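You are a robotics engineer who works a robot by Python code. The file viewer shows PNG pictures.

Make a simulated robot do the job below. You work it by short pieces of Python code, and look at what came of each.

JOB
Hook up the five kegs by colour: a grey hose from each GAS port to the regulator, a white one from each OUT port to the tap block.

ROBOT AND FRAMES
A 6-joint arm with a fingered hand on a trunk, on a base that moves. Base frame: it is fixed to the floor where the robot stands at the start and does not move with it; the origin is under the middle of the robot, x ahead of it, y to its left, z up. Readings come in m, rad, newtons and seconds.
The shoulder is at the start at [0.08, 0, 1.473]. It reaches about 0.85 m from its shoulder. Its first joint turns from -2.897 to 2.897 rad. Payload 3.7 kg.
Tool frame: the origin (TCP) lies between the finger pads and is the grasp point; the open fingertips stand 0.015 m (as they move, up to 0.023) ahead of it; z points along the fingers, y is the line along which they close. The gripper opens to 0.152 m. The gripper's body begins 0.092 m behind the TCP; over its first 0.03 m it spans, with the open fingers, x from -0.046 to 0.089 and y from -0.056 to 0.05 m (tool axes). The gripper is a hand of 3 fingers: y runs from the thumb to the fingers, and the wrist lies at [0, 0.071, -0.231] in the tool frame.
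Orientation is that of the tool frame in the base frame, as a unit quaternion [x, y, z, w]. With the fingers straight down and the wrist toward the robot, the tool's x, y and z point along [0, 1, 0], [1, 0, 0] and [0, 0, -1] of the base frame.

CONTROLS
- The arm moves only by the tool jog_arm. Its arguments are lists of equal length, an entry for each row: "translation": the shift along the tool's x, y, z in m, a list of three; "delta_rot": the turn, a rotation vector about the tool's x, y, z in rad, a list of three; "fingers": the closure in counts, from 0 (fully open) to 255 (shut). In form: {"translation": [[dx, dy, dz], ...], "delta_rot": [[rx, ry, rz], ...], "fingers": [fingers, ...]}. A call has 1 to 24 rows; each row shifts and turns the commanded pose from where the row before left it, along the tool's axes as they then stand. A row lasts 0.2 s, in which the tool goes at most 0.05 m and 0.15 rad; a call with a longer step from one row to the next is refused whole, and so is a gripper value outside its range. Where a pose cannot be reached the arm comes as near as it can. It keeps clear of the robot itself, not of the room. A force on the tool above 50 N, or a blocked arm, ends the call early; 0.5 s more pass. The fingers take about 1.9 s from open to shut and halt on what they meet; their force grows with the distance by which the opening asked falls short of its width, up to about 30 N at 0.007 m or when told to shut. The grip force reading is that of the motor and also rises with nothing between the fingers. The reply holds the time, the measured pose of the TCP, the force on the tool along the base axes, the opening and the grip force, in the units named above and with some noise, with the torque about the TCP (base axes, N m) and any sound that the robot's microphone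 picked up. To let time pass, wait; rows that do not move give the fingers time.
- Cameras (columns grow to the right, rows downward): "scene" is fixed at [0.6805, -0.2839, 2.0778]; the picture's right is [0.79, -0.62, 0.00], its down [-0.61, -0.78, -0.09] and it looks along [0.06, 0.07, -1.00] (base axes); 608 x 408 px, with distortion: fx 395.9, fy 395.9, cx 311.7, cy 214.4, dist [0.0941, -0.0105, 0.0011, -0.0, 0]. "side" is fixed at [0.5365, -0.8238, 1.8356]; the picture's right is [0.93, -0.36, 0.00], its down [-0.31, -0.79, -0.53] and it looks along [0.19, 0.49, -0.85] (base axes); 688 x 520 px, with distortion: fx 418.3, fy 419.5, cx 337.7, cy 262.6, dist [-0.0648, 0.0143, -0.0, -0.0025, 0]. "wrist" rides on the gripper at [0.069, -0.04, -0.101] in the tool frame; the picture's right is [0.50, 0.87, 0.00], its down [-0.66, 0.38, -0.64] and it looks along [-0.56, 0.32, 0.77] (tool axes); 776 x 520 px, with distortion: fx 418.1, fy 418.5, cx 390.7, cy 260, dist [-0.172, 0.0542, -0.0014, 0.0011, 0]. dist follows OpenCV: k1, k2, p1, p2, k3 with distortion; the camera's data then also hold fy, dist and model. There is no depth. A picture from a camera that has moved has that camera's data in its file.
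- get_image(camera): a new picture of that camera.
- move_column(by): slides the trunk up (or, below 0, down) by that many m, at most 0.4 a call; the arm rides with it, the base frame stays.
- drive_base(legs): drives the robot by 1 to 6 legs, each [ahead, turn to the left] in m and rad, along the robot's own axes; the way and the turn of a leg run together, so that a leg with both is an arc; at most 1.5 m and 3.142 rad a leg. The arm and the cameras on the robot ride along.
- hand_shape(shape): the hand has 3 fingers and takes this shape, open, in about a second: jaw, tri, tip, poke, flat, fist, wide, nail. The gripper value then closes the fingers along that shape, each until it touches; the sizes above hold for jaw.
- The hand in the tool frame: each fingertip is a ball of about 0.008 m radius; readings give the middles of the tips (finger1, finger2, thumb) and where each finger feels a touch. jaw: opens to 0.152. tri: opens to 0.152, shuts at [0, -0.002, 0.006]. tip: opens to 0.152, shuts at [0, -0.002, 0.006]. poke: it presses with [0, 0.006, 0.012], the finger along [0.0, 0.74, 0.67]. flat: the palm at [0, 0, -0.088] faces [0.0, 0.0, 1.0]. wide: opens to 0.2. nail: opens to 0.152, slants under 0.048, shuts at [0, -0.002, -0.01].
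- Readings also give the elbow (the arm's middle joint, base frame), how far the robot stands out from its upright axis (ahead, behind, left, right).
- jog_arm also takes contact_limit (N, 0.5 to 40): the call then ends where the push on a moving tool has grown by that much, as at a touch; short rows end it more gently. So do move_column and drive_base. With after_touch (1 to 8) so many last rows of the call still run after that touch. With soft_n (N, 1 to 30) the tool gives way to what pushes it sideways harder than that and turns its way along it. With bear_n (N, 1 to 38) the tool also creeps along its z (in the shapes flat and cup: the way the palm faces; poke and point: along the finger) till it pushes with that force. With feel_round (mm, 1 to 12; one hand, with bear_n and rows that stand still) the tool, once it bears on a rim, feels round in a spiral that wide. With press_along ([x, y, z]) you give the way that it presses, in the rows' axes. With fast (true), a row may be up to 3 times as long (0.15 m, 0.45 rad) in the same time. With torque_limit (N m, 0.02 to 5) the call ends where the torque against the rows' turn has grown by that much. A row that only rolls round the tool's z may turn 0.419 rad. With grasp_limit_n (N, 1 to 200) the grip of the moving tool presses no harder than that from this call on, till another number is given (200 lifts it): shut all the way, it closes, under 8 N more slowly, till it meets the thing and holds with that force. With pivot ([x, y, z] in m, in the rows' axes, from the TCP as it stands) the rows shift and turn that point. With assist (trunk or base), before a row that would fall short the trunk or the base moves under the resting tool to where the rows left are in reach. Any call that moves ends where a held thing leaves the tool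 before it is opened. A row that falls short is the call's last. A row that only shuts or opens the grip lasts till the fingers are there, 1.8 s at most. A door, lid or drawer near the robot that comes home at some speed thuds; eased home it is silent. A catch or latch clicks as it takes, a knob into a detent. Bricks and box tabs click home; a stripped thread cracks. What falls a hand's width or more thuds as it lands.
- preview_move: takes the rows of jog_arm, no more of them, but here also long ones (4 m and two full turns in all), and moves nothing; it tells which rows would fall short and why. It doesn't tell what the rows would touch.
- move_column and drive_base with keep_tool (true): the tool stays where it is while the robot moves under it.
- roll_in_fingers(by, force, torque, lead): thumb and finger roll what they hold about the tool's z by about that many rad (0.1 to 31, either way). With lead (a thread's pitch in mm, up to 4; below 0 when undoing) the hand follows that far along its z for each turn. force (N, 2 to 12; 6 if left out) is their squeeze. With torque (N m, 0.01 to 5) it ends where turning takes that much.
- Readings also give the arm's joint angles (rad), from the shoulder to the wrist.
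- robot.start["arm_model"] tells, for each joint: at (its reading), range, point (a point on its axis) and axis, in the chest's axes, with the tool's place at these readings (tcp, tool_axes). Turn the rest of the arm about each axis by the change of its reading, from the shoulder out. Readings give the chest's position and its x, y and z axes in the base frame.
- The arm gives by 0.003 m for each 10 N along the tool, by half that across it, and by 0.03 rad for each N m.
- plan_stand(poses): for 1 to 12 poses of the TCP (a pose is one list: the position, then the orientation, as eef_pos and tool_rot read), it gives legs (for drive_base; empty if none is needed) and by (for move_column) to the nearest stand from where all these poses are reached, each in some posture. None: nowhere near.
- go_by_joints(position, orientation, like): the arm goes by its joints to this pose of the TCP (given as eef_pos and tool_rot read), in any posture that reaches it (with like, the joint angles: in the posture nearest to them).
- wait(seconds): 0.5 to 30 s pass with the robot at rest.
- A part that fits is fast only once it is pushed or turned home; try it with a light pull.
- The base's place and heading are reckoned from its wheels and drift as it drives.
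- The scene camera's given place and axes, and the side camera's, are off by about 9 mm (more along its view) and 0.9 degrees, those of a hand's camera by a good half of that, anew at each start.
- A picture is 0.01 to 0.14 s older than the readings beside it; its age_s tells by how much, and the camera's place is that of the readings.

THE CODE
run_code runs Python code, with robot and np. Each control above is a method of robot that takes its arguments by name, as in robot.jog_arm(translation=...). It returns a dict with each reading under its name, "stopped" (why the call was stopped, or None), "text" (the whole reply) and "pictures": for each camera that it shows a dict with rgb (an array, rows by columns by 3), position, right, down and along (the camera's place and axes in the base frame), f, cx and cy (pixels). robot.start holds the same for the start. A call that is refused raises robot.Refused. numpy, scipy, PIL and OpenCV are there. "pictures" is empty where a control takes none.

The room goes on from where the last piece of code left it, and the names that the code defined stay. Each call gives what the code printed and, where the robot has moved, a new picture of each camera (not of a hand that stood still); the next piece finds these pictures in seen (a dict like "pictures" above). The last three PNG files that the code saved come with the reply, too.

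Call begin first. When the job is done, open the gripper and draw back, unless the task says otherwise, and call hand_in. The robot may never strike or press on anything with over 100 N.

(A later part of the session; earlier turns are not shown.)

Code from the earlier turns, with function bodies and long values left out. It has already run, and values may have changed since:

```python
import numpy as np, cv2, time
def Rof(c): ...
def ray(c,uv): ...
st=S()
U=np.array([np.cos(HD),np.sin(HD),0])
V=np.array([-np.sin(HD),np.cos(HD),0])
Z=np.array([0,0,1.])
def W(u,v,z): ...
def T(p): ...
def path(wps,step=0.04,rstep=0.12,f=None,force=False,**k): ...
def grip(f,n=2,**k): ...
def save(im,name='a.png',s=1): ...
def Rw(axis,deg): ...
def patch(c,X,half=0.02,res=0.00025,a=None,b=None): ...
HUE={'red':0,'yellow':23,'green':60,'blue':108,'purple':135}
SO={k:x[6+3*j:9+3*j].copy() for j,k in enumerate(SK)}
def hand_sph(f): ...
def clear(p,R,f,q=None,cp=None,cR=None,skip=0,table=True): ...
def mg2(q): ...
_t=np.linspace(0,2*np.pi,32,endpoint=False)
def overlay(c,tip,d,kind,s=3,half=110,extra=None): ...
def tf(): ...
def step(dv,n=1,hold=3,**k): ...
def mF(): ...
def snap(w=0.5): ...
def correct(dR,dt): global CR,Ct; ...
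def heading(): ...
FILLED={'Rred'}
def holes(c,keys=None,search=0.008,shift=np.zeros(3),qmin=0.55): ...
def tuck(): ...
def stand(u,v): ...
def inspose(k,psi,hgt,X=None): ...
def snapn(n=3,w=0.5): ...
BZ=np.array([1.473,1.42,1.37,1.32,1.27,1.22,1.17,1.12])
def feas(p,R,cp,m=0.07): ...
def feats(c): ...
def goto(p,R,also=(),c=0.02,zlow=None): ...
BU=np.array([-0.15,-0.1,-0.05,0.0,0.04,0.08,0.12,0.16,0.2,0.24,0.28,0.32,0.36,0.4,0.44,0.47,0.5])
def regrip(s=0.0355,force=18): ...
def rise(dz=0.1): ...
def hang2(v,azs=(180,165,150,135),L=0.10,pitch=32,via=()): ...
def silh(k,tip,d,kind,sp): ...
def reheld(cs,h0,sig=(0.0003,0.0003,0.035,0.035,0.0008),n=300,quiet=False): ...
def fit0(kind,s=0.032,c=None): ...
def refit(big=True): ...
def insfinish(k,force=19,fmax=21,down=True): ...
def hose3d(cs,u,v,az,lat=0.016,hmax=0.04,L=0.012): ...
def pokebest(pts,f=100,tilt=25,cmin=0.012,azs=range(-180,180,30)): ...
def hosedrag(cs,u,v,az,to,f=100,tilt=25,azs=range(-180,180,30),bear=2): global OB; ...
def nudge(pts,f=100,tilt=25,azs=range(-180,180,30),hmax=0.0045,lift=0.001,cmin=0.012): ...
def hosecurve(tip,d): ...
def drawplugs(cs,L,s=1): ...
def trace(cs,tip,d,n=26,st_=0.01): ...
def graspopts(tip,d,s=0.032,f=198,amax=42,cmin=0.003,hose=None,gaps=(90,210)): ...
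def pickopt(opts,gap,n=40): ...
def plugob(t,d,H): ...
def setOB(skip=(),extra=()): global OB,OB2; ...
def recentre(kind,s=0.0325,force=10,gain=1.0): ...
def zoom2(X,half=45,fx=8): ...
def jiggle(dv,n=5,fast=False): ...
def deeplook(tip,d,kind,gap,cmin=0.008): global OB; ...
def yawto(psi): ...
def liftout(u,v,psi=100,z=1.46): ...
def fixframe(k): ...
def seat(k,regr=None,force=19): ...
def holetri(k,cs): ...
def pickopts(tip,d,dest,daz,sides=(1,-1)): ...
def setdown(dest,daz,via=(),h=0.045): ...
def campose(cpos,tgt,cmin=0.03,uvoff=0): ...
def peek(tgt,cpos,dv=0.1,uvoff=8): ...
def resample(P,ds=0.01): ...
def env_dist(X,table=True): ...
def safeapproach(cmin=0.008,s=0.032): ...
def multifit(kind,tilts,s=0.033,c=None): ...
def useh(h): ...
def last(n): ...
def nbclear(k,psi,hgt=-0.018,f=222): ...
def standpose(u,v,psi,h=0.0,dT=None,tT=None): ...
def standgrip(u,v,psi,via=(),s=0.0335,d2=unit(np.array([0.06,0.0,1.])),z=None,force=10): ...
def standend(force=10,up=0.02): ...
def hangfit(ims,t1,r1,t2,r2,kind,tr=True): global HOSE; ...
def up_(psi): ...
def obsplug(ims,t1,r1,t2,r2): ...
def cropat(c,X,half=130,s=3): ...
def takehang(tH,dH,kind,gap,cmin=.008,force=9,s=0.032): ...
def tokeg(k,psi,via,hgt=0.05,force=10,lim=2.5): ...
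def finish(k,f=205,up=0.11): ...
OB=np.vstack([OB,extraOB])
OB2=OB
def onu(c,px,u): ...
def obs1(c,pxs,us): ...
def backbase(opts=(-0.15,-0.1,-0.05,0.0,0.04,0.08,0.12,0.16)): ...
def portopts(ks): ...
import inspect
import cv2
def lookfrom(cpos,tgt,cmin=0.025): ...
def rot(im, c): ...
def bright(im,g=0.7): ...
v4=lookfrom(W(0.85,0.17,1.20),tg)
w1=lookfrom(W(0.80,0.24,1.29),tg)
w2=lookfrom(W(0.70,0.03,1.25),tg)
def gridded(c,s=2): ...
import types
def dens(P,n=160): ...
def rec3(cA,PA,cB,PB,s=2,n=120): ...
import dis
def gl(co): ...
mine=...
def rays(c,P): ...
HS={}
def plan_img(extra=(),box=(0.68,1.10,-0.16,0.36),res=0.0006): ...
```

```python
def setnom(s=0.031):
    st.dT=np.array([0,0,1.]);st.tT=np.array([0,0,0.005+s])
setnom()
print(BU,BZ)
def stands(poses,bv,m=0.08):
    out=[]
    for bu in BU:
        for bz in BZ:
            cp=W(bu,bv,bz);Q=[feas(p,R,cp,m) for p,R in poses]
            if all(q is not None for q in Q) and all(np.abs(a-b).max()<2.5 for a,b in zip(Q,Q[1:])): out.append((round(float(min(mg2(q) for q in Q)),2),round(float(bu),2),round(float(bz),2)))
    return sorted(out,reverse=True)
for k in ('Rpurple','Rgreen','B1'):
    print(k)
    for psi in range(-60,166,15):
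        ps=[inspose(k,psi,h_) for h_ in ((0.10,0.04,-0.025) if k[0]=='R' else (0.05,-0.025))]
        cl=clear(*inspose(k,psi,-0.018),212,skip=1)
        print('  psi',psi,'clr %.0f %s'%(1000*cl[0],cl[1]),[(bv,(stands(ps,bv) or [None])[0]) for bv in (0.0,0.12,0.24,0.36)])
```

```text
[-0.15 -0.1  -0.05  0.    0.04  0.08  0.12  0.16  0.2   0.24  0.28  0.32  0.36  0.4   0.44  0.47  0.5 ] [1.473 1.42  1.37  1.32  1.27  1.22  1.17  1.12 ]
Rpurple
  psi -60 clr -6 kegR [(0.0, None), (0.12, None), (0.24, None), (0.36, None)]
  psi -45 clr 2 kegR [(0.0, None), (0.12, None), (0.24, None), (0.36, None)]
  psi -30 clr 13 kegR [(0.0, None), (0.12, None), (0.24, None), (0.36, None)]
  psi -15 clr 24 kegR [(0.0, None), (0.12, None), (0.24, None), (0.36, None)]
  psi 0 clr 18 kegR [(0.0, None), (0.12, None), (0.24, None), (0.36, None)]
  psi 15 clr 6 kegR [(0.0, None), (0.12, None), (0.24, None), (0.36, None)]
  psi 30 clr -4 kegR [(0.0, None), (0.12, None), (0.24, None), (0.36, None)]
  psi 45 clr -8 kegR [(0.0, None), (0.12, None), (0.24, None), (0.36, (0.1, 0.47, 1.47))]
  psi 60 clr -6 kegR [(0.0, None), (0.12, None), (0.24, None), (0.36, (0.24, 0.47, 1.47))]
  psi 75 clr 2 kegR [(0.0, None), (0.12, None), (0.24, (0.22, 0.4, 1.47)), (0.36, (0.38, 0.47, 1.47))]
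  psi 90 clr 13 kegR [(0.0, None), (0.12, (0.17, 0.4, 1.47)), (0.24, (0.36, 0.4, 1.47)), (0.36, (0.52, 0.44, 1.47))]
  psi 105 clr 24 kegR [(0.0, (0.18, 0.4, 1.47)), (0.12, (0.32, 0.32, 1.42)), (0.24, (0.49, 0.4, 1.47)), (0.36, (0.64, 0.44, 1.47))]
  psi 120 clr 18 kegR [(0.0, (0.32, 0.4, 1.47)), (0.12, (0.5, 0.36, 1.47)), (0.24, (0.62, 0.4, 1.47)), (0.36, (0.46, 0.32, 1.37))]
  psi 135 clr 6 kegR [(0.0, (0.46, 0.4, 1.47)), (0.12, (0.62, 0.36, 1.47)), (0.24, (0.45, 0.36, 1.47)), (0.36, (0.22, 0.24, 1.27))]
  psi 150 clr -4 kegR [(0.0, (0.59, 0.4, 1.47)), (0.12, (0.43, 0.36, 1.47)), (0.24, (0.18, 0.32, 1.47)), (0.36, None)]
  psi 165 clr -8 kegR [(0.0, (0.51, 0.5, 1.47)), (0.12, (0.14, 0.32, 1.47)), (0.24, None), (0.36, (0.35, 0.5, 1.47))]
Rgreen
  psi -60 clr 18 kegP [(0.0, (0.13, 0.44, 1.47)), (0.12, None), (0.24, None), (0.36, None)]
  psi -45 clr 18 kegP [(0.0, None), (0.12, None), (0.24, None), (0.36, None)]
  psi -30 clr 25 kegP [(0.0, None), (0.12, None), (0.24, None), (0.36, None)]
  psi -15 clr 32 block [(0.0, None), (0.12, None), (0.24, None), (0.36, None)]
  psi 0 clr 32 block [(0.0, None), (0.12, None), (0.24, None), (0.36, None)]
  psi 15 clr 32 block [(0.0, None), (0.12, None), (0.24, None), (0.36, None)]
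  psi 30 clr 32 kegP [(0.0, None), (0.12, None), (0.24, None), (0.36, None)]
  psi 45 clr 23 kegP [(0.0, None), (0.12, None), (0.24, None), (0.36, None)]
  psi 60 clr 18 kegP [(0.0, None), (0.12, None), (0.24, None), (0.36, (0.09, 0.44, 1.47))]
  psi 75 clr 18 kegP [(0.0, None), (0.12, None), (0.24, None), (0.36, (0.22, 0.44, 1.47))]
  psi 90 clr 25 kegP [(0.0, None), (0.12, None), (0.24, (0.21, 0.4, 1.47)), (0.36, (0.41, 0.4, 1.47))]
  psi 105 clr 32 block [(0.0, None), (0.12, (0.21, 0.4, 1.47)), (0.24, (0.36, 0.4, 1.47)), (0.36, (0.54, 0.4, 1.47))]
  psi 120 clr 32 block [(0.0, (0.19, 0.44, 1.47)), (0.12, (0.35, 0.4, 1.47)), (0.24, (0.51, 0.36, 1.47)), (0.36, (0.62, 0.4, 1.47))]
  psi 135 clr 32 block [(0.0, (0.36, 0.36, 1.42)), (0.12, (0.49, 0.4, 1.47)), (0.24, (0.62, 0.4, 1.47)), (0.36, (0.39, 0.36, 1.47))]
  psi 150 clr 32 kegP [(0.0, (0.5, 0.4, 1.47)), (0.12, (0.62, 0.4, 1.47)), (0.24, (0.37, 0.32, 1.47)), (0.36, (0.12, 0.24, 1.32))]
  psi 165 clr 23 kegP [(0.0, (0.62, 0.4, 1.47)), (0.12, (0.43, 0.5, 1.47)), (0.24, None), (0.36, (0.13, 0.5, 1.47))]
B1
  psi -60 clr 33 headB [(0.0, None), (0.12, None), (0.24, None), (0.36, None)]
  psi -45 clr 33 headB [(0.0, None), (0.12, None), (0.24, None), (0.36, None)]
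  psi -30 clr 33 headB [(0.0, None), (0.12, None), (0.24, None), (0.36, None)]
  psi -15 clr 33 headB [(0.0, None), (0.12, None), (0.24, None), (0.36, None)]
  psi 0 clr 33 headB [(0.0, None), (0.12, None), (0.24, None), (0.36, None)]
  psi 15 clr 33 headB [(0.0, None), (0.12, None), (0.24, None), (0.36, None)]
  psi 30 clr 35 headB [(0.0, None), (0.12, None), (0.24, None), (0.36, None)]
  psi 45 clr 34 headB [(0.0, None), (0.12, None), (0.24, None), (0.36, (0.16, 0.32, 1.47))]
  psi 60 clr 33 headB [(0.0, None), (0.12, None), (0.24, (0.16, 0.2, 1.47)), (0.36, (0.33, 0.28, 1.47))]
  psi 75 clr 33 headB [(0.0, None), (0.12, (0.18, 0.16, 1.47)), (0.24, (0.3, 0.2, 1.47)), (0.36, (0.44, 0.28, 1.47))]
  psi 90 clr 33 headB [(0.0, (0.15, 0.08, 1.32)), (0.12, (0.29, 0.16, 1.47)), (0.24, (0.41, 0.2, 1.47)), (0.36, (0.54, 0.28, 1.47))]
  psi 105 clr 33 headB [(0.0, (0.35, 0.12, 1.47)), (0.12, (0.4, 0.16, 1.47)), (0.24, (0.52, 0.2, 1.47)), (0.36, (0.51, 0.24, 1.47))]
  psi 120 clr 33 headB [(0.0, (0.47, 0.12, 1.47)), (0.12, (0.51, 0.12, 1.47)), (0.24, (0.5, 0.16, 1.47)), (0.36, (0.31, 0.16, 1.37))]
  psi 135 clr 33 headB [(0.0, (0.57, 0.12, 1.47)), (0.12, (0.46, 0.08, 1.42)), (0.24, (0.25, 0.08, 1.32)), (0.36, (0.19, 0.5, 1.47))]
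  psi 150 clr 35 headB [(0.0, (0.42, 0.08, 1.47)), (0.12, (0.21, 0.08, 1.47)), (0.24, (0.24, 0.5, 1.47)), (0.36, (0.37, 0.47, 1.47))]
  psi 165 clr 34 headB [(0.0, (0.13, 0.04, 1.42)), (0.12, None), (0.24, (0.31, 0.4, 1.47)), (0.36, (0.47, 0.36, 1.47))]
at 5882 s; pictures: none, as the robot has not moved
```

```python
names=sorted(n for n,v in globals().items() if isinstance(v,types.FunctionType) and v.__globals__ is globals())
print([n for n in names if n<'j'])
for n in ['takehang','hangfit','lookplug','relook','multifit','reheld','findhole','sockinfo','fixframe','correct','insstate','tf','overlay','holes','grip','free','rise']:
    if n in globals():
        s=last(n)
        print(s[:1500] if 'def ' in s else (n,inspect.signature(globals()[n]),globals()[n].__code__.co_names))
```

```text
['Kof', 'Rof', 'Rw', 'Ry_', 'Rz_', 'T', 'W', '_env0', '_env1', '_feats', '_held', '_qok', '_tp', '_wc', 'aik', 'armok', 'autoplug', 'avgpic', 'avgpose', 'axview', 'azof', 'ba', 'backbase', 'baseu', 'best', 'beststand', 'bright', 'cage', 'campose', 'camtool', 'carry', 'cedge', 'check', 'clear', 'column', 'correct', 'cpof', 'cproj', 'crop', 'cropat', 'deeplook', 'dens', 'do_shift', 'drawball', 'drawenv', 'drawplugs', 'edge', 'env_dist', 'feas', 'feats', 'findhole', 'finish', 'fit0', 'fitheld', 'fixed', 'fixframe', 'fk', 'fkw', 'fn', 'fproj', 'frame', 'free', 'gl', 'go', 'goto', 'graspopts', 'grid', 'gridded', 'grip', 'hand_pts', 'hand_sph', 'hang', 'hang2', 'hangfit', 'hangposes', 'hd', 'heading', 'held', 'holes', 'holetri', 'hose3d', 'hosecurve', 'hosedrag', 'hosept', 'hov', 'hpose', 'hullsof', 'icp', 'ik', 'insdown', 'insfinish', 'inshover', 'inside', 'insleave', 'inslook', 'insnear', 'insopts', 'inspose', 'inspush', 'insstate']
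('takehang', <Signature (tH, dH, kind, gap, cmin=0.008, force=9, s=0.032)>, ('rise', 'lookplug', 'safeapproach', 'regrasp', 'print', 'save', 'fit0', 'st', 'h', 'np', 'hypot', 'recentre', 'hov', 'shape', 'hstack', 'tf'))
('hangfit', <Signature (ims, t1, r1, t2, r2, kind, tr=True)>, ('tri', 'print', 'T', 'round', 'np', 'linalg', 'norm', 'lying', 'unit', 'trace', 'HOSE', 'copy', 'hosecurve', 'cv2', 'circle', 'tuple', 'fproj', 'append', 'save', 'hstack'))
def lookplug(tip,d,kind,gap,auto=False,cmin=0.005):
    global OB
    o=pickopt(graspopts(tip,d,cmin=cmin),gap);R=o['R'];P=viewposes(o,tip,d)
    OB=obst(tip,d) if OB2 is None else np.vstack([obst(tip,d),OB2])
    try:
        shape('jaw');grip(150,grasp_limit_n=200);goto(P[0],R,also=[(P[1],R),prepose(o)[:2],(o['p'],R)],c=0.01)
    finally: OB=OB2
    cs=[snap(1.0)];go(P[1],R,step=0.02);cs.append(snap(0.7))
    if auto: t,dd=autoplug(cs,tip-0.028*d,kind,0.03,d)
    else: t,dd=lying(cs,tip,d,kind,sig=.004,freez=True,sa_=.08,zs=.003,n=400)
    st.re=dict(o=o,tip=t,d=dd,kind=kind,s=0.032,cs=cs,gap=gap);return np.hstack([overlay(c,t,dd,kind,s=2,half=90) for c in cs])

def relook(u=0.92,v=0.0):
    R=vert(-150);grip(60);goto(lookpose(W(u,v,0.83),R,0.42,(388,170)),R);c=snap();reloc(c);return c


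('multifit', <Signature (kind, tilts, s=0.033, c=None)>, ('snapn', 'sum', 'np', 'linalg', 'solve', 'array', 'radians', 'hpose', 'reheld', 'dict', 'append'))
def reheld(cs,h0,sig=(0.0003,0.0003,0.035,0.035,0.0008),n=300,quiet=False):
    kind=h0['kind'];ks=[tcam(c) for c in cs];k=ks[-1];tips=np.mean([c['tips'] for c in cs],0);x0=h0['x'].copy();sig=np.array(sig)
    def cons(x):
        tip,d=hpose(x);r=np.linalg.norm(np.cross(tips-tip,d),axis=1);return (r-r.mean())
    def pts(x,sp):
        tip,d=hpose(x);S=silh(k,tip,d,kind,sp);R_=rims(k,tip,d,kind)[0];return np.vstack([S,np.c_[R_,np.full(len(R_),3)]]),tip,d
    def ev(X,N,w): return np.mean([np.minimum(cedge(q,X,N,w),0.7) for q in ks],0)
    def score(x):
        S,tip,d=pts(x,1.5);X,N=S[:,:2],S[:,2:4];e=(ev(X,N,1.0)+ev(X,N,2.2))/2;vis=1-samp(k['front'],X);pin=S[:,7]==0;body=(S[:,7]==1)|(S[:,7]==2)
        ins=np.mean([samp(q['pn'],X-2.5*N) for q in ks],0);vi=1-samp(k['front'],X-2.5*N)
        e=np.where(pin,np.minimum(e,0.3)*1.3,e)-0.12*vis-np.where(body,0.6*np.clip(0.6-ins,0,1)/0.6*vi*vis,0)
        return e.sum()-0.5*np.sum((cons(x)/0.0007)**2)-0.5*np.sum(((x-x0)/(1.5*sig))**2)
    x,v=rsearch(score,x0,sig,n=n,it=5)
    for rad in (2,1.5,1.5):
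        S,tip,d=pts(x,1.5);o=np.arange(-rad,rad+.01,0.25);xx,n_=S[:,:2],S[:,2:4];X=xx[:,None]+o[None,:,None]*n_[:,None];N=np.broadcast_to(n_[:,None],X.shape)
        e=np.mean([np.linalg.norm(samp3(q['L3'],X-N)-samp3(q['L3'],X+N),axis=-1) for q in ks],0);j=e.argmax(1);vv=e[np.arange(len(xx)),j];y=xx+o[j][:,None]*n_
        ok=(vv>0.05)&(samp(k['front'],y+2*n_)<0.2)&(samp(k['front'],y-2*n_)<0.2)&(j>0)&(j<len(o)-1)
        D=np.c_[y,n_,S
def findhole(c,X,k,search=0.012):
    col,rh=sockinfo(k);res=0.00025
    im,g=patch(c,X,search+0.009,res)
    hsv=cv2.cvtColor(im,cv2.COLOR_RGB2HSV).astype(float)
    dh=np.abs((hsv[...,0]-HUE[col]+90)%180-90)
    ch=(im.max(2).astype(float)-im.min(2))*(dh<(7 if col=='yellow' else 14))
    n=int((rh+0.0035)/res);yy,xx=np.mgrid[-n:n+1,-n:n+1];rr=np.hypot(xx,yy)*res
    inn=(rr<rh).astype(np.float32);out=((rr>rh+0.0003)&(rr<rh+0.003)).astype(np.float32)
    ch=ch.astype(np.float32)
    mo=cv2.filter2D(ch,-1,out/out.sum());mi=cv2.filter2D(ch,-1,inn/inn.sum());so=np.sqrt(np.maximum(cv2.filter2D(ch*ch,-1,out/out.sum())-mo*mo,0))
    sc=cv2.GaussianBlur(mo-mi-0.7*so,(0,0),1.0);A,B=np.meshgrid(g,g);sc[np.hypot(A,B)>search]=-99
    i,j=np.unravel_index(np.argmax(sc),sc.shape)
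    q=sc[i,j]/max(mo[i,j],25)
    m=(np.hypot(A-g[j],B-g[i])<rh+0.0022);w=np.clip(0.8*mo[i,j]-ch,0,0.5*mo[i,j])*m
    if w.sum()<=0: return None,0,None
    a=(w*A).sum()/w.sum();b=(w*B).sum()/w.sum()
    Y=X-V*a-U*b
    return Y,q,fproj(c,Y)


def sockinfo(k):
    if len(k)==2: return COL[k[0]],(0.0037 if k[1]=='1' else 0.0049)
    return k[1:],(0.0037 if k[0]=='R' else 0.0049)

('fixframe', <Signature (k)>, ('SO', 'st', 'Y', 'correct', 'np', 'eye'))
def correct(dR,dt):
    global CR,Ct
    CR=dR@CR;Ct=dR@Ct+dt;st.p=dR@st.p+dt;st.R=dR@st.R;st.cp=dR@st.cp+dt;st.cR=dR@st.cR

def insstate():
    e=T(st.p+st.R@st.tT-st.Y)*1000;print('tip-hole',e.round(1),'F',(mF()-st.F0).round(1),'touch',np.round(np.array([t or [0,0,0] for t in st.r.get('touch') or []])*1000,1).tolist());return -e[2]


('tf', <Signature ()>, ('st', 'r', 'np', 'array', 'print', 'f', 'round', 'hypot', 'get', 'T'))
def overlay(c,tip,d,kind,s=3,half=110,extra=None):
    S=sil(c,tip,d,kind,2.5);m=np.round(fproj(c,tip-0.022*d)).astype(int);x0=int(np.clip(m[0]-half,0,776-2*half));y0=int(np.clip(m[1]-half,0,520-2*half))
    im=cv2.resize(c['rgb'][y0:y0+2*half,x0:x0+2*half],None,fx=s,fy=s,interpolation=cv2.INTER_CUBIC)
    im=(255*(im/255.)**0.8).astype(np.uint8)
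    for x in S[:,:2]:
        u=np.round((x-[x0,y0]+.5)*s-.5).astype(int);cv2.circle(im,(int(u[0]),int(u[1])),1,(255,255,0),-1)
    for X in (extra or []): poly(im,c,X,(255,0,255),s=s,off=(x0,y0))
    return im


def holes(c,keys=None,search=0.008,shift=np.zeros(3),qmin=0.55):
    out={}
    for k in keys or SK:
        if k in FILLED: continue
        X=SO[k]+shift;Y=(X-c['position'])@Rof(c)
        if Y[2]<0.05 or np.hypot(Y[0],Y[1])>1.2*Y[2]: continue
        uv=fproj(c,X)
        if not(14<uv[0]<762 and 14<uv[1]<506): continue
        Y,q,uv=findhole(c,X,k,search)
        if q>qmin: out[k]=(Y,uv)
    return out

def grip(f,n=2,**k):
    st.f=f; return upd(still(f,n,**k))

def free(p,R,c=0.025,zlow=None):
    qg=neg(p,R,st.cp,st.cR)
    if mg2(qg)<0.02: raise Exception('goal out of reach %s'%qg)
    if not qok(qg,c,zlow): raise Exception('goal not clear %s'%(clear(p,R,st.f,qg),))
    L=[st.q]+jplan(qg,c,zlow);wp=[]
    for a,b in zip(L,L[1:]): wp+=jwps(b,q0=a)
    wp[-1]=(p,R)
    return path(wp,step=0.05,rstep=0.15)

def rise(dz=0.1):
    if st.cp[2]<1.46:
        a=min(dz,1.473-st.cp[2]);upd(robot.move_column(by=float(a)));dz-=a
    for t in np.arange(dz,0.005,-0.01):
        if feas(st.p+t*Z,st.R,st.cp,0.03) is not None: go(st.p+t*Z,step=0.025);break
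at 5882 s; pictures: none, as the robot has not moved
```

```python
def ringfit(c,k,search=0.02,rr0=0.0178):
    X=SO[k];Yc=(X-c['position'])@Rof(c)
    if Yc[2]<0.05 or np.hypot(Yc[0],Yc[1])>1.0*Yc[2]: return None
    res=0.0004;im,g=patch(c,X,search+0.024,res);col=k[1:]
    hsv=cv2.cvtColor(im,cv2.COLOR_RGB2HSV).astype(float);dh=np.abs((hsv[...,0]-HUE[col]+90)%180-90)
    ch=(np.clip((hsv[...,1]-40)/80,0,1)*(dh<(7 if col=='yellow' else 12))).astype(np.float32)
    n=int((rr0+0.004)/res);yy,xx=np.mgrid[-n:n+1,-n:n+1];rr=np.hypot(xx,yy)*res
    inn=((rr<rr0)&(rr>rr0-0.003)).astype(np.float32);out=((rr>rr0)&(rr<rr0+0.003)).astype(np.float32)
    sc=cv2.filter2D(ch,-1,inn/inn.sum())-1.5*cv2.filter2D(ch,-1,out/out.sum());sc=cv2.GaussianBlur(sc,(0,0),1.0);A,B=np.meshgrid(g,g);sc[np.hypot(A,B)>search]=-9
    i,j=np.unravel_index(sc.argmax(),sc.shape);return X-V*g[j]-U*g[i],sc[i,j]
def reloc2(cs,search=0.02,qmin=0.5,apply=True,keys=None,turn=True):
    Ob=[]
    for c in cs:
        for k in keys or SO:
            if len(k)>2 and k in FILLED:
                r=ringfit(c,k,search)
                if r is not None and r[1]>qmin: Ob.append((k,r[0]))
        Ob+=[(k,Y) for k,(Y,uv) in holes(c,search=search,keys=keys).items()]
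    A=np.array([Y for k,Y in Ob]);B=np.array([SO[k] for k,Y in Ob]);ok=np.linalg.norm((B-A)-np.median(B-A,0),axis=1)<0.007
    for it in range(2):
        a,b=A[ok].mean(0),B[ok].mean(0);a_,b_=A[ok]-a,B[ok]-b
        th=np.arctan2(np.cross(a_,b_)[:,2].sum(),(a_*b_)[:,:2].sum()+0.002)*turn;dR=Rw(Z,np.degrees(th));dt=b-dR@a;dt[2]=0
        E=A@dR.T+dt-B;e=np.linalg.norm(E,axis=1);n=ok.sum();ok=e<0.003
    print('reloc n',n,'of',len(A),'shift',(T(b-a)*1000).round(1),'turn %.2f deg'%np.degrees(th),'res %.1f'%(1000*e[ok].mean()));print('  ',[(k,(T(x)[:2]*1000).round(1).tolist()) for (k,_),x in zip(Ob,E)])
    if n>=3 and apply: correct(dR,dt)
reloc2([w1,w2,v4],apply=False)
tuck();stand(0.30,0.24)
cs=[lookfrom(W(0.82,0.16,1.26),W(0.89,0.13,0.85)),lookfrom(W(0.76,0.08,1.24),W(0.87,0.10,0.85))]
reloc2(cs,search=0.03)
print(T(st.cp),np.degrees(heading()))
```

```text
reloc n 10 of 10 shift [-3.8 -1.7  0. ] turn 0.49 deg res 0.6
   [('Rblue', [-0.3, 0.0]), ('Rgreen', [-0.3, 0.0]), ('Rpurple', [0.1, 0.0]), ('Tblue', [-0.4, 0.0]), ('B1', [-0.1, 0.2]), ('Rblue', [0.2, -1.6]), ('Tgreen', [0.0, -0.8]), ('Rblue', [0.1, 0.4]), ('Rgreen', [0.1, 0.4]), ('Tblue', [0.4, 1.2])]
stand [0.3023 0.2373 1.4709] heading 0.7
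reloc n 10 of 10 shift [-2.1  6.7  0. ] turn 0.73 deg res 0.3
   [('Rblue', [0.4, 0.2]), ('Rgreen', [0.2, 0.2]), ('Rpurple', [0.2, -0.3]), ('Tblue', [0.3, 0.1]), ('Rblue', [-0.4, -0.2]), ('Rgreen', [-0.2, 0.1]), ('Rpurple', [-0.2, -0.3]), ('Tblue', [-0.1, 0.1]), ('Tpurple', [0.0, 0.1]), ('B1', [-0.2, 0.0])]
[0.2968 0.2352 1.4725] 1.3975365560654383
at 5903 s; pictures: scene, wrist, side
```

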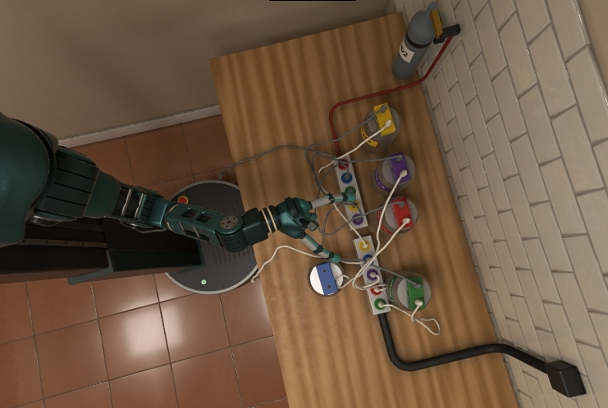

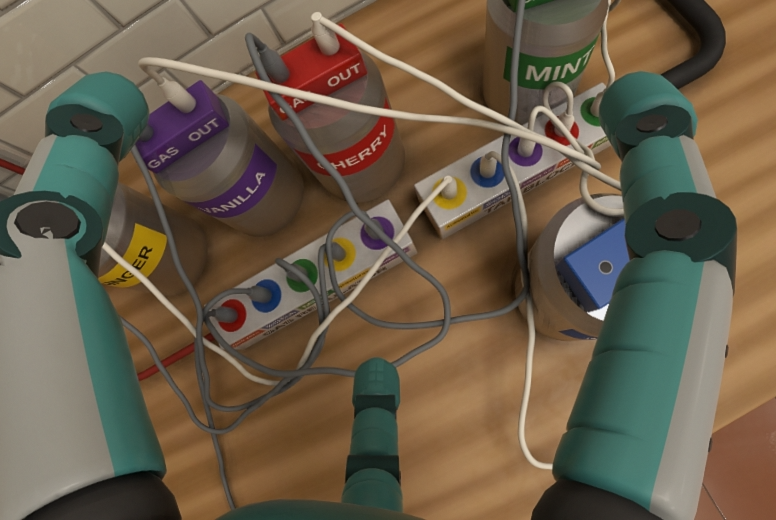

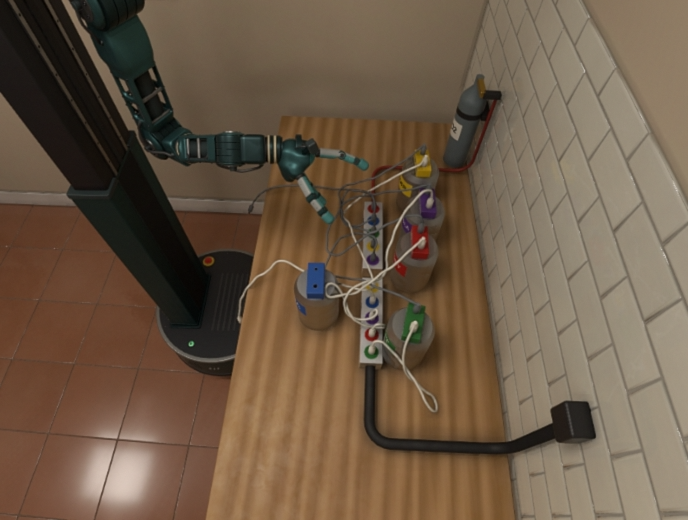

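```python
HS={k:X+W(-0.0038,-0.0017,0) for k,X in HS.items()}
def hclear(p,R,f):
    H=hand_sph(f);X=p+H[:,:3]@R.T
    return {k:(int(1000*D.min()),int(np.unravel_index(D.argmin(),D.shape)[0])) for k,C in HS.items() for D in [np.linalg.norm(X[:,None]-C[None],axis=2)-H[:,3:4]-0.0028] if D.min()<0.02}
psi=98;setnom(0.031);R=up_(psi);pg,_=inspose('Rpurple',psi,-0.018);print(T(pg))
for P_ in [(0.885,0.17,1.10),(0.885,0.17,1.0),(0.885,0.17,0.96),(0.885,0.17,0.935),(0.89,0.15,0.935),(0.90,0.125,0.93),(0.902,0.102,0.925),(0.902,0.102,0.90),(0.90,0.102,0.88),(0.898,0.1017,0.865),T(pg)]:
    p=W(*P_);print(np.round(P_,3),'env %.0f'%(1000*clear(p,R,205)[0]),clear(p,R,205)[1],hclear(p,R,205),feas(p,R,W(0.40,0.235,1.473)) is not None)
H=hand_sph(205);save(plan_img([(pg+R@h_[:3],h_[3]) for h_ in H]),'a.png')
```

```text
[0.8981 0.1017 0.8494]
[0.885 0.17  1.1  ] env 147 headR {} False
[0.885 0.17  1.   ] env 91 kegP {} True
[0.885 0.17  0.96 ] env 71 kegP {'G2': (16, 16)} True
[0.885 0.17  0.935] env 59 kegP {'G2': (4, 17), 'Hg': (8, 7), 'Hy': (15, 14)} True
[0.89  0.15  0.935] env 55 kegR {'G2': (-8, 17), 'Hg': (16, 7), 'Hy': (17, 0)} True
[0.9   0.125 0.93 ] env 39 kegR {'G2': (8, 16), 'W2': (15, 21), 'Hy': (15, 0)} True
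[0.902 0.102 0.925] env 25 kegR {'G2': (5, 1), 'W2': (6, 21)} True
[0.902 0.102 0.9  ] env 20 kegR {'G2': (-14, 21), 'W2': (-1, 21), 'W4': (13, 0), 'Hp': (3, 7)} True
[0.9   0.102 0.88 ] env 19 kegR {'G2': (-29, 21), 'W2': (0, 21), 'W4': (2, 1), 'Hp': (5, 8)} True
[0.898 0.102 0.865] env 18 block {'G2': (-39, 21), 'W2': (3, 21), 'W4': (-5, 2), 'Hp': (6, 8)} True
[0.898 0.102 0.849] env 2 block {'G2': (-47, 21), 'W2': (7, 21), 'W4': (-9, 3), 'Hp': (14, 9)} True
at 5903 s; pictures: a.png
```

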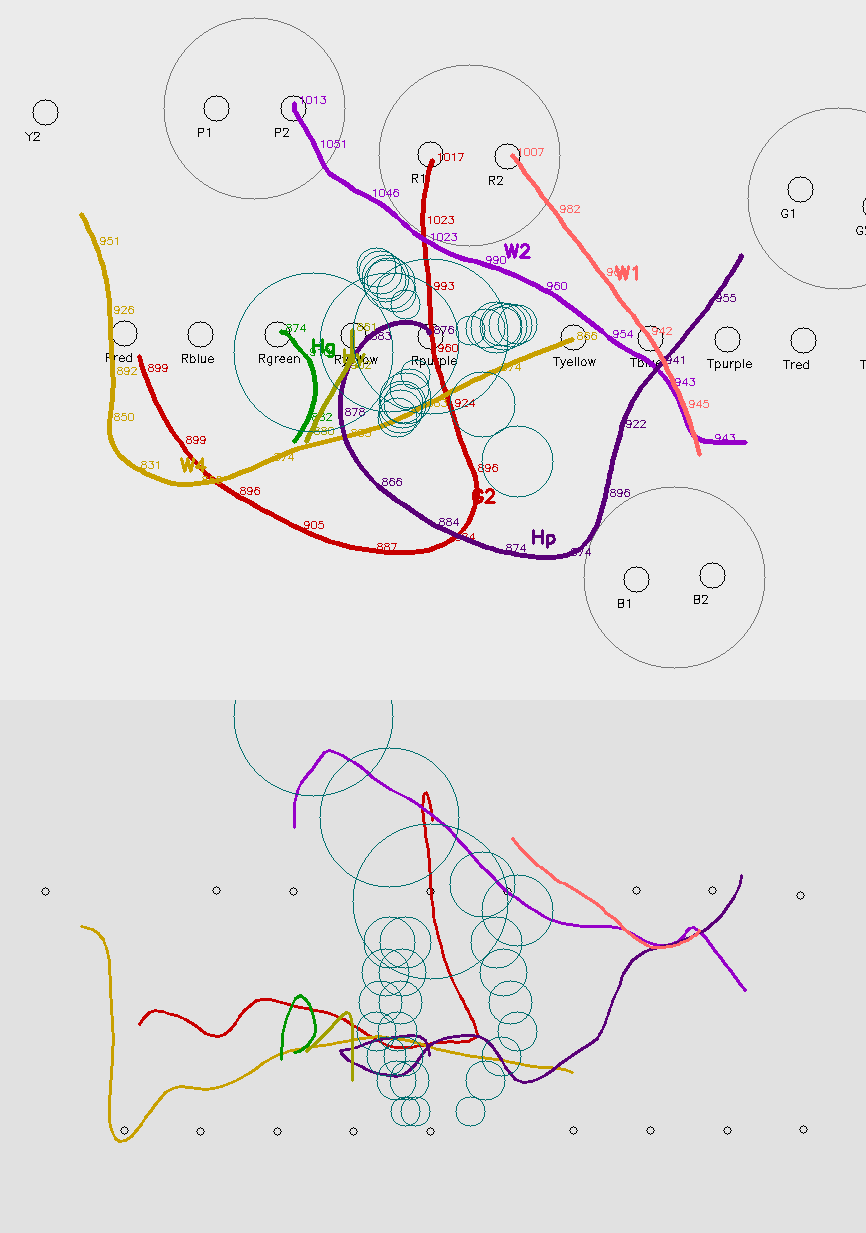

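```python
TAILS=[0.0,0.39]
def setOBH():
    global OB,OB2
    setOB()
    P1s=np.linspace(SO['P1']+0.04*Z,W(0.88,0.29,0.91),10);Ys=np.linspace(SO['Y1']+0.04*Z,W(0.85,0.38,0.85),10)
    OB=OB2=np.vstack([OB,P1s,Ys]+[X[::3] for X in HS.values()])
setOBH()
grip(205,3,grasp_limit_n=200)
pA=W(0.882,0.175,1.01)
goto(pA,R,also=[(W(0.885,0.17,0.935),R),(pg,R),(pg-0.01*Z,R)],c=0.012)
c=snapn(2);print(T(st.p),T(st.cp),st.q.round(2))
reloc2([c],search=0.012,turn=False,qmin=0.4)
```

```text
stand -> [0.401 0.239 1.471]
[0.8832 0.1742 1.0114] [0.4003 0.2386 1.4713] [ 0.01  0.32  1.7  -0.72 -1.83 -1.96]
reloc n 3 of 3 shift [2.4 0.8 0. ] turn 0.00 deg res 0.3
   [('Rblue', [-0.0, -0.4]), ('Rgreen', [-0.0, -0.0]), ('Rpurple', [-0.0, 0.4])]
at 5919 s; pictures: scene, wrist, side
```

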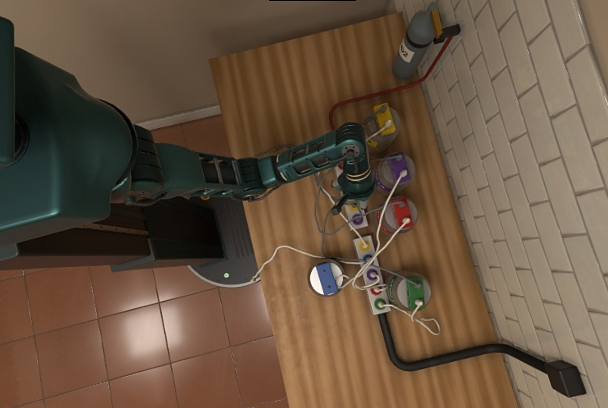

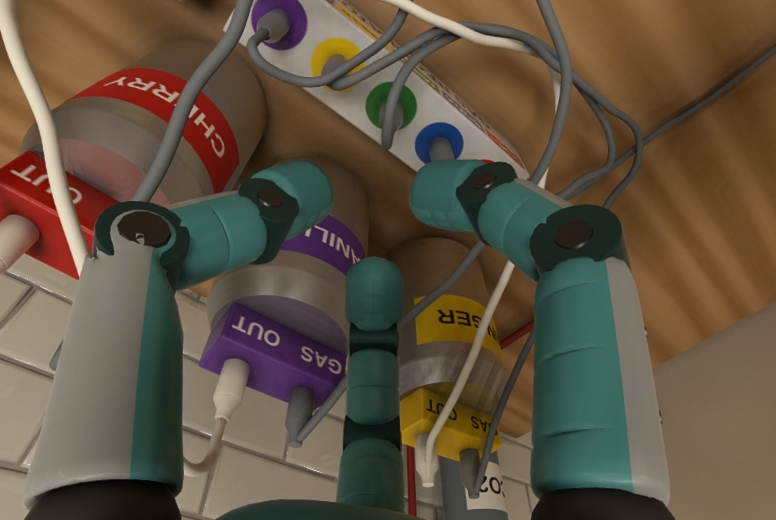

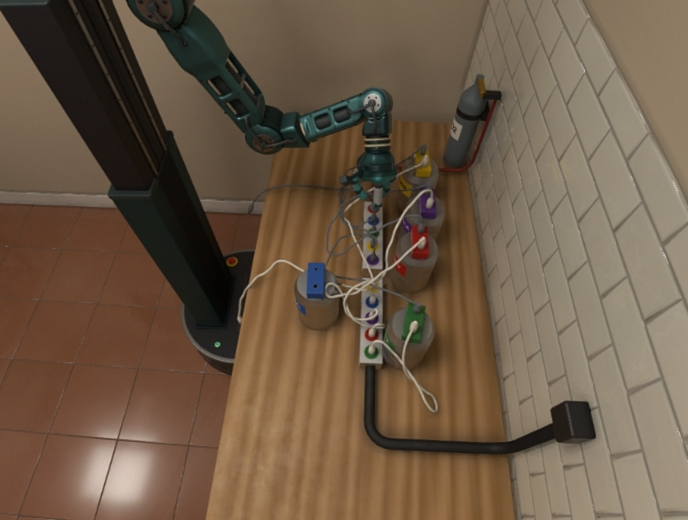

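```python
r=path([(W(0.885,0.172,0.935),R),(W(0.893,0.15,0.928),R),(W(0.902,0.125,0.924),R),(W(0.903,0.102,0.922),R)],step=0.01,contact_limit=3)
c=snapn(2);print(r['stopped'],T(st.p),mF())
save(cropat(robot.get_image(camera='side')['pictures']['side'],W(0.88,0.10,0.92),half=90,s=5),'a.png')
```

```text
None [0.9029 0.1018 0.9223] [0.3076 0.5864 0.36  ]
at 5926 s; pictures: scene, wrist, side, a.png
```

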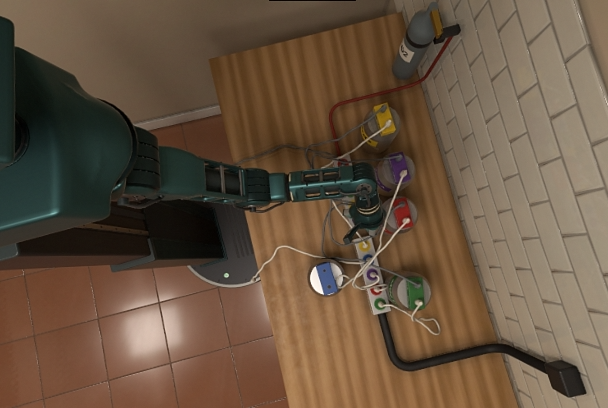

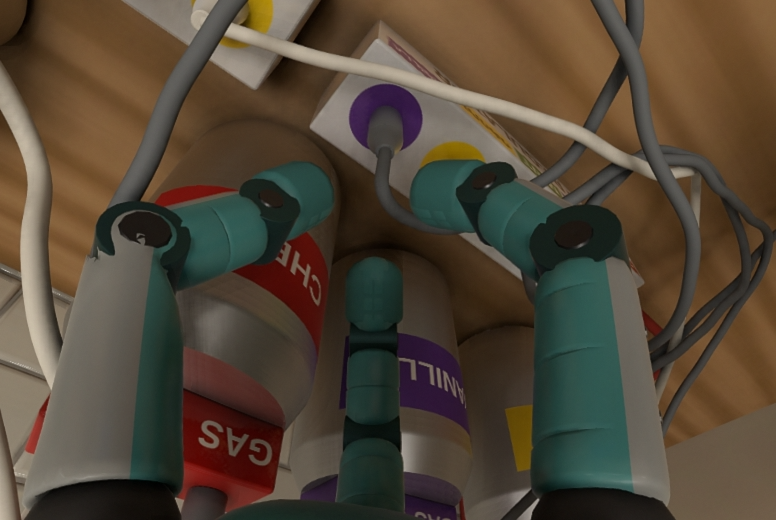

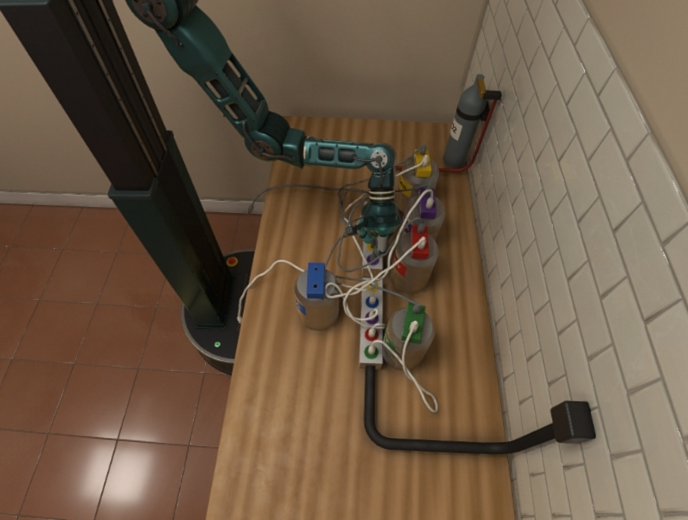

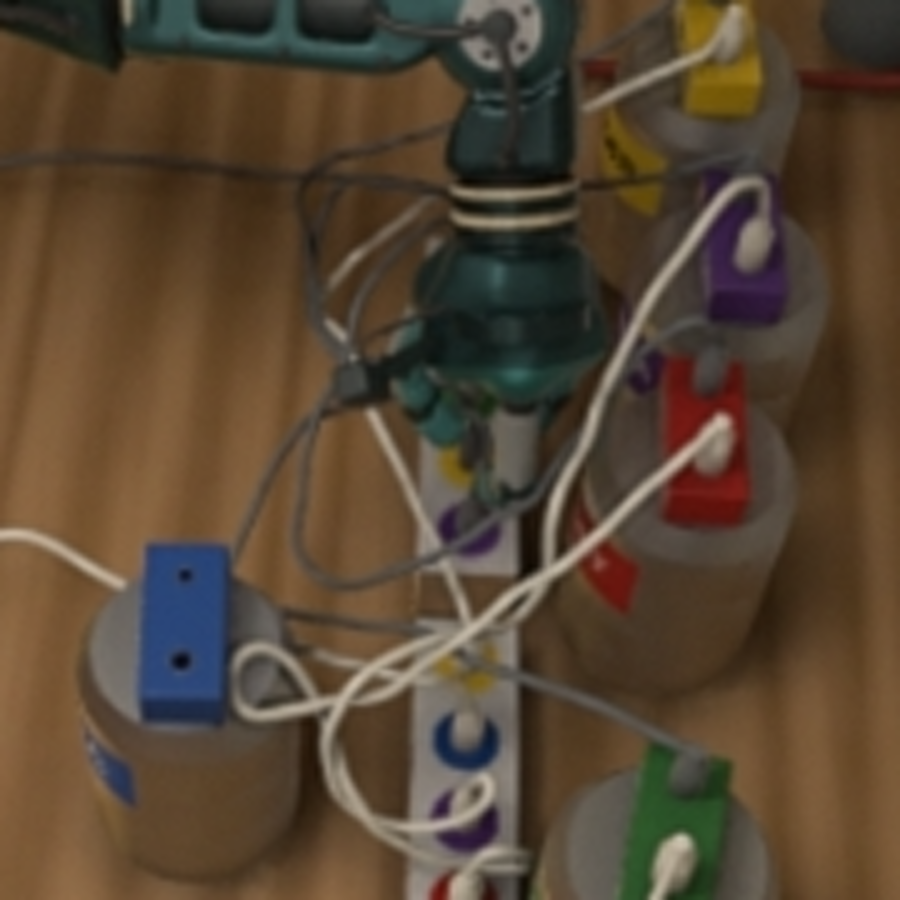

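```python
Y,q=ringfit(c,'Rpurple',0.008);print((T(Y-SO['Rpurple'])*1000).round(1),q)
r=path([(W(0.903,0.102,0.895),R),(Y+0.045*Z+W(0.002,0,0),R)],step=0.006,contact_limit=3)
c=snapn(2);print(r['stopped'],T(st.p),mF(),st.r.get('touch'))
Y2,q=ringfit(c,'Rpurple',0.008);print((T(Y2-SO['Rpurple'])*1000).round(1),q)
feats(c);save(overlay(c,Y2-0.018*Z,-Z,'g',s=3,half=130,extra=[Y2+0.0178*(np.cos(_t[:,None])*U+np.sin(_t[:,None])*V)]),'a.png')
```

```text
[-0.8  0.   0. ] 0.682759
None [0.8986 0.101  0.8763] [0.0791 0.0682 0.55  ] None
[-1.6 -0.4  0. ] 0.37732646
at 5929 s; pictures: scene, wrist, side, a.png
```

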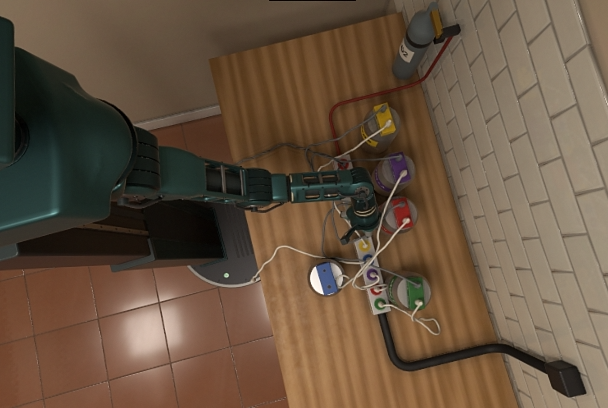

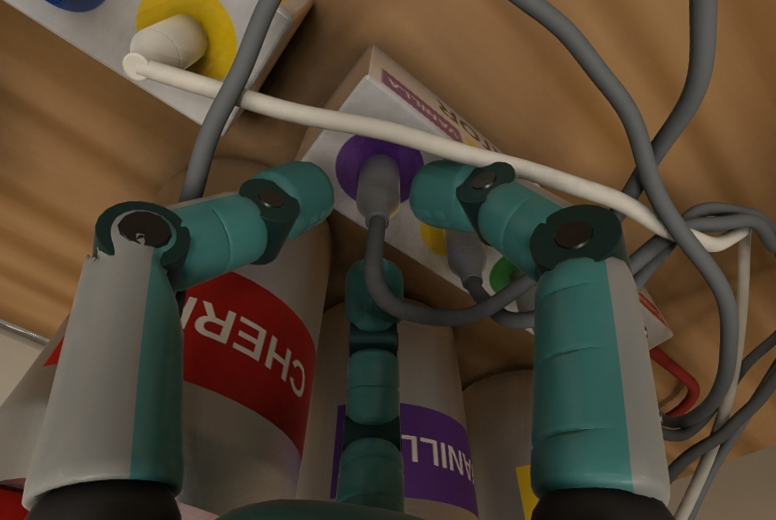

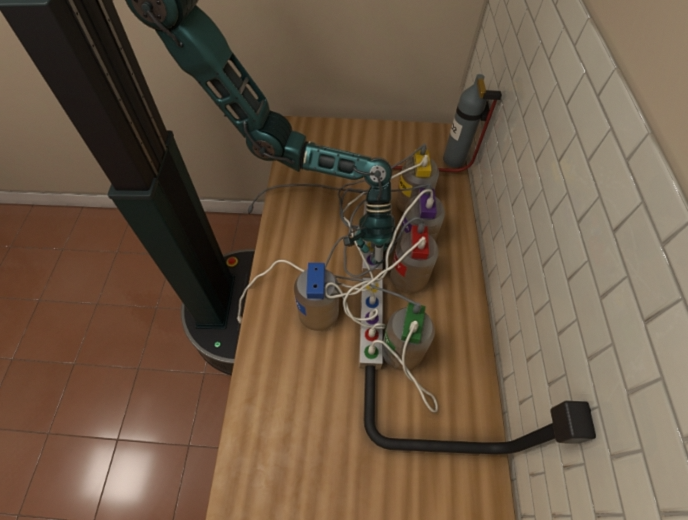

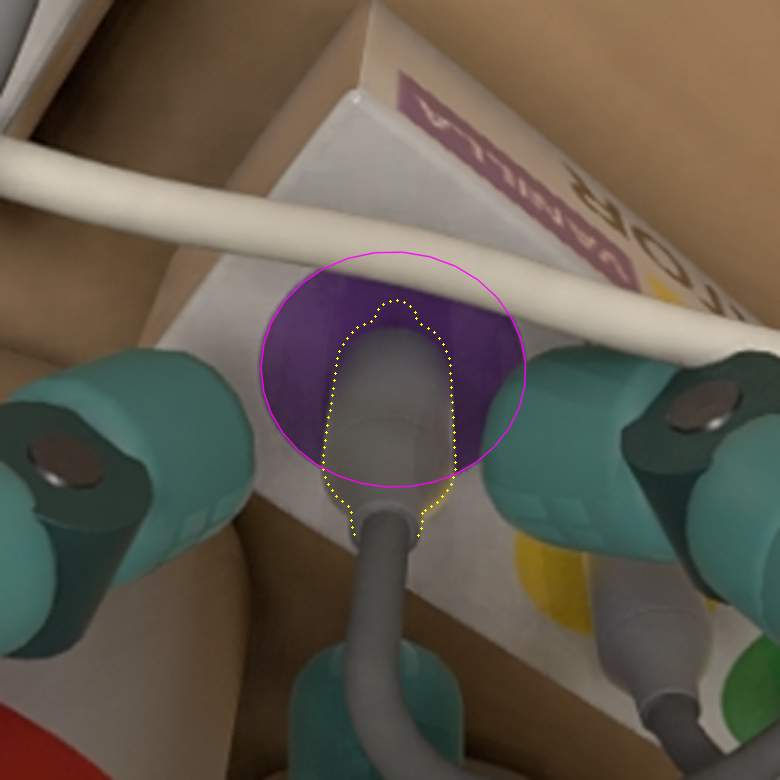

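```python
st.Y=Y2.copy();st.Yk='Rpurple'
r=path([(Y2+0.030*Z-R@np.array([0,-0.0007,0]),R),(Y2+0.0195*Z-R@np.array([0,-0.0007,0]),R)],step=0.005,contact_limit=3)
c=snapn(2);print(r['stopped'],T(st.p-Y2)*1000,mF(),st.r.get('touch'))
st.F0=mF()
grip(255,4,grasp_limit_n=5);snap();tf();print(mF()-st.F0)
c=snapn(2);feats(c);save(overlay(c,Y2-0.016*Z,-Z,'g',s=3,half=130),'a.png')
```

```text
None [ 0.145   0.4953 19.94  ] [0.5315 0.2812 1.46  ] None
  f 255 r [13.1 14.5 13.5] z [6.  7.3 6.9] open 0.0088 gf 3.5 touch [[0.0046, 0.0039, 0.0054], [-0.0067, 0.0052, 0.0069], [-0.0006, -0.0067, 0.0068]] F [ 0.2 -0.4  0.8]
[-0.3389 -0.688  -0.66  ]
at 5934 s; pictures: scene, wrist, side, a.png
```

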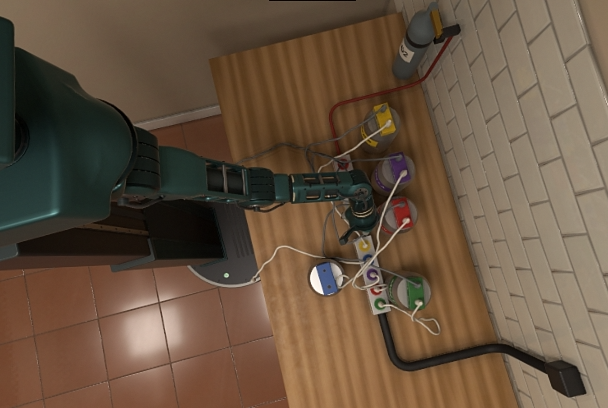

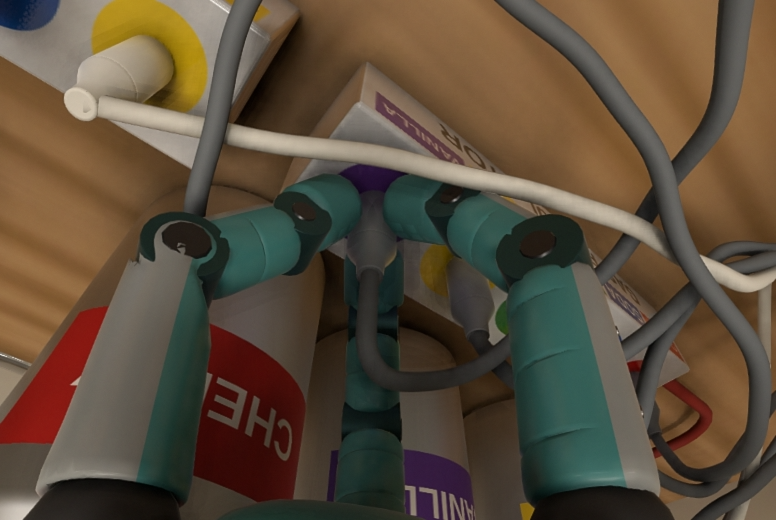

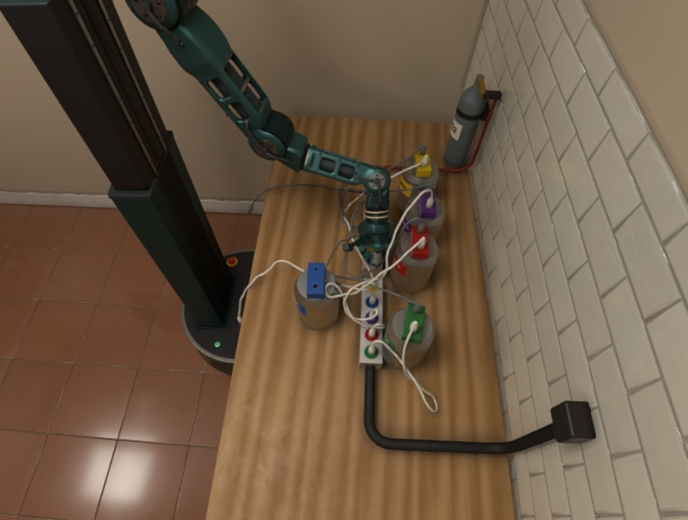

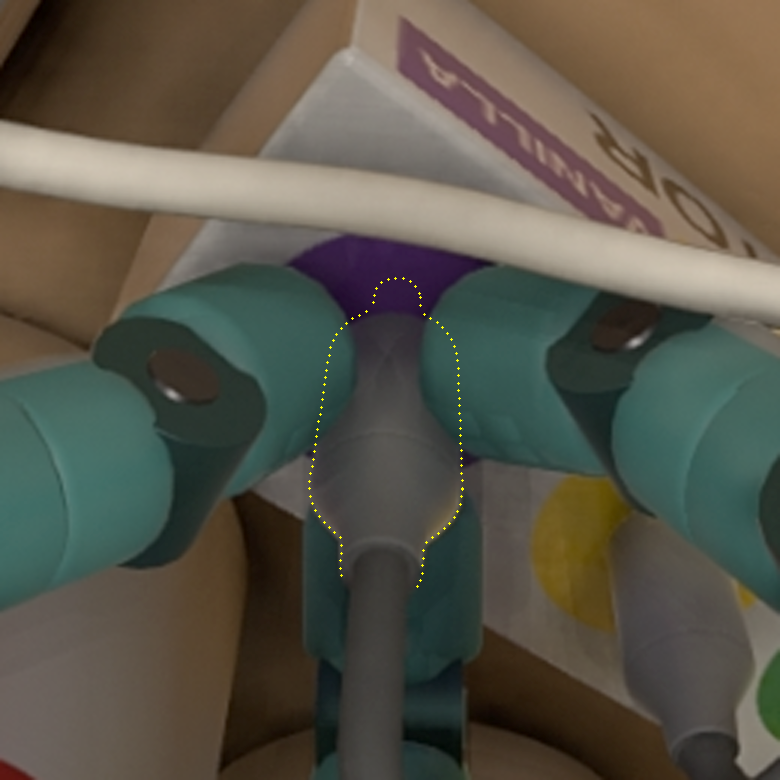

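```python
def pullout(force=22,fmax=25,n=14,dz=0.001):
    grip(255,4,grasp_limit_n=force);snap();tf();z0=T(st.p)[2];st.heard='';log=[];Fm=0;out=False
    for i in range(n):
        F=mF()-st.F0;lat=np.clip(0.0001*F[:2]*(np.abs(F[:2])>0.8),-0.0005,0.0005)
        step(W(lat[0],lat[1],dz));F=mF()-st.F0;log.append('%.1f:%.1f(%.0f)'%(1000*(T(st.p)[2]-z0),F[2],np.hypot(*F[:2])));Fm=min(Fm,F[2])
        if F[2]<-fmax: break
        if Fm<-4 and F[2]>0.45*Fm: out=True;break
    print(' '.join(log),'| heard',st.heard);snap();tf();return out
out=pullout();print(out)
c=snapn(2);feats(c);save(overlay(c,Y2-0.016*Z,-Z,'g',s=3,half=130),'a.png')
```

```text
f 255 r [11.5 13.8 12.1] z [4.5 7.6 6.2] open 0.0087 gf 15.3 touch [[0.0048, 0.0041, 0.0063], [-0.0076, 0.0054, 0.0072], [-0.0029, -0.0072, 0.0064]] F [ 0.1 -0.8 -0.3]
0.1:-1.4(1) 0.2:-3.9(1) 0.3:-6.8(0) 1.0:-9.1(1) 2.2:-9.1(1) 2.2:-11.2(1) 2.8:-11.6(1) 7.4:-3.3(0) | heard 
  f 255 r [11.5 14.7 12.1] z [4.5 6.4 6.2] open 0.0084 gf 15.8 touch [[0.0058, 0.0039, 0.005], [-0.0084, 0.0047, 0.0067], [-0.0024, -0.0071, 0.0059]] F [ 1.  -0.3 -0.1]
True
at 5944 s; pictures: scene, wrist, side, a.png
```

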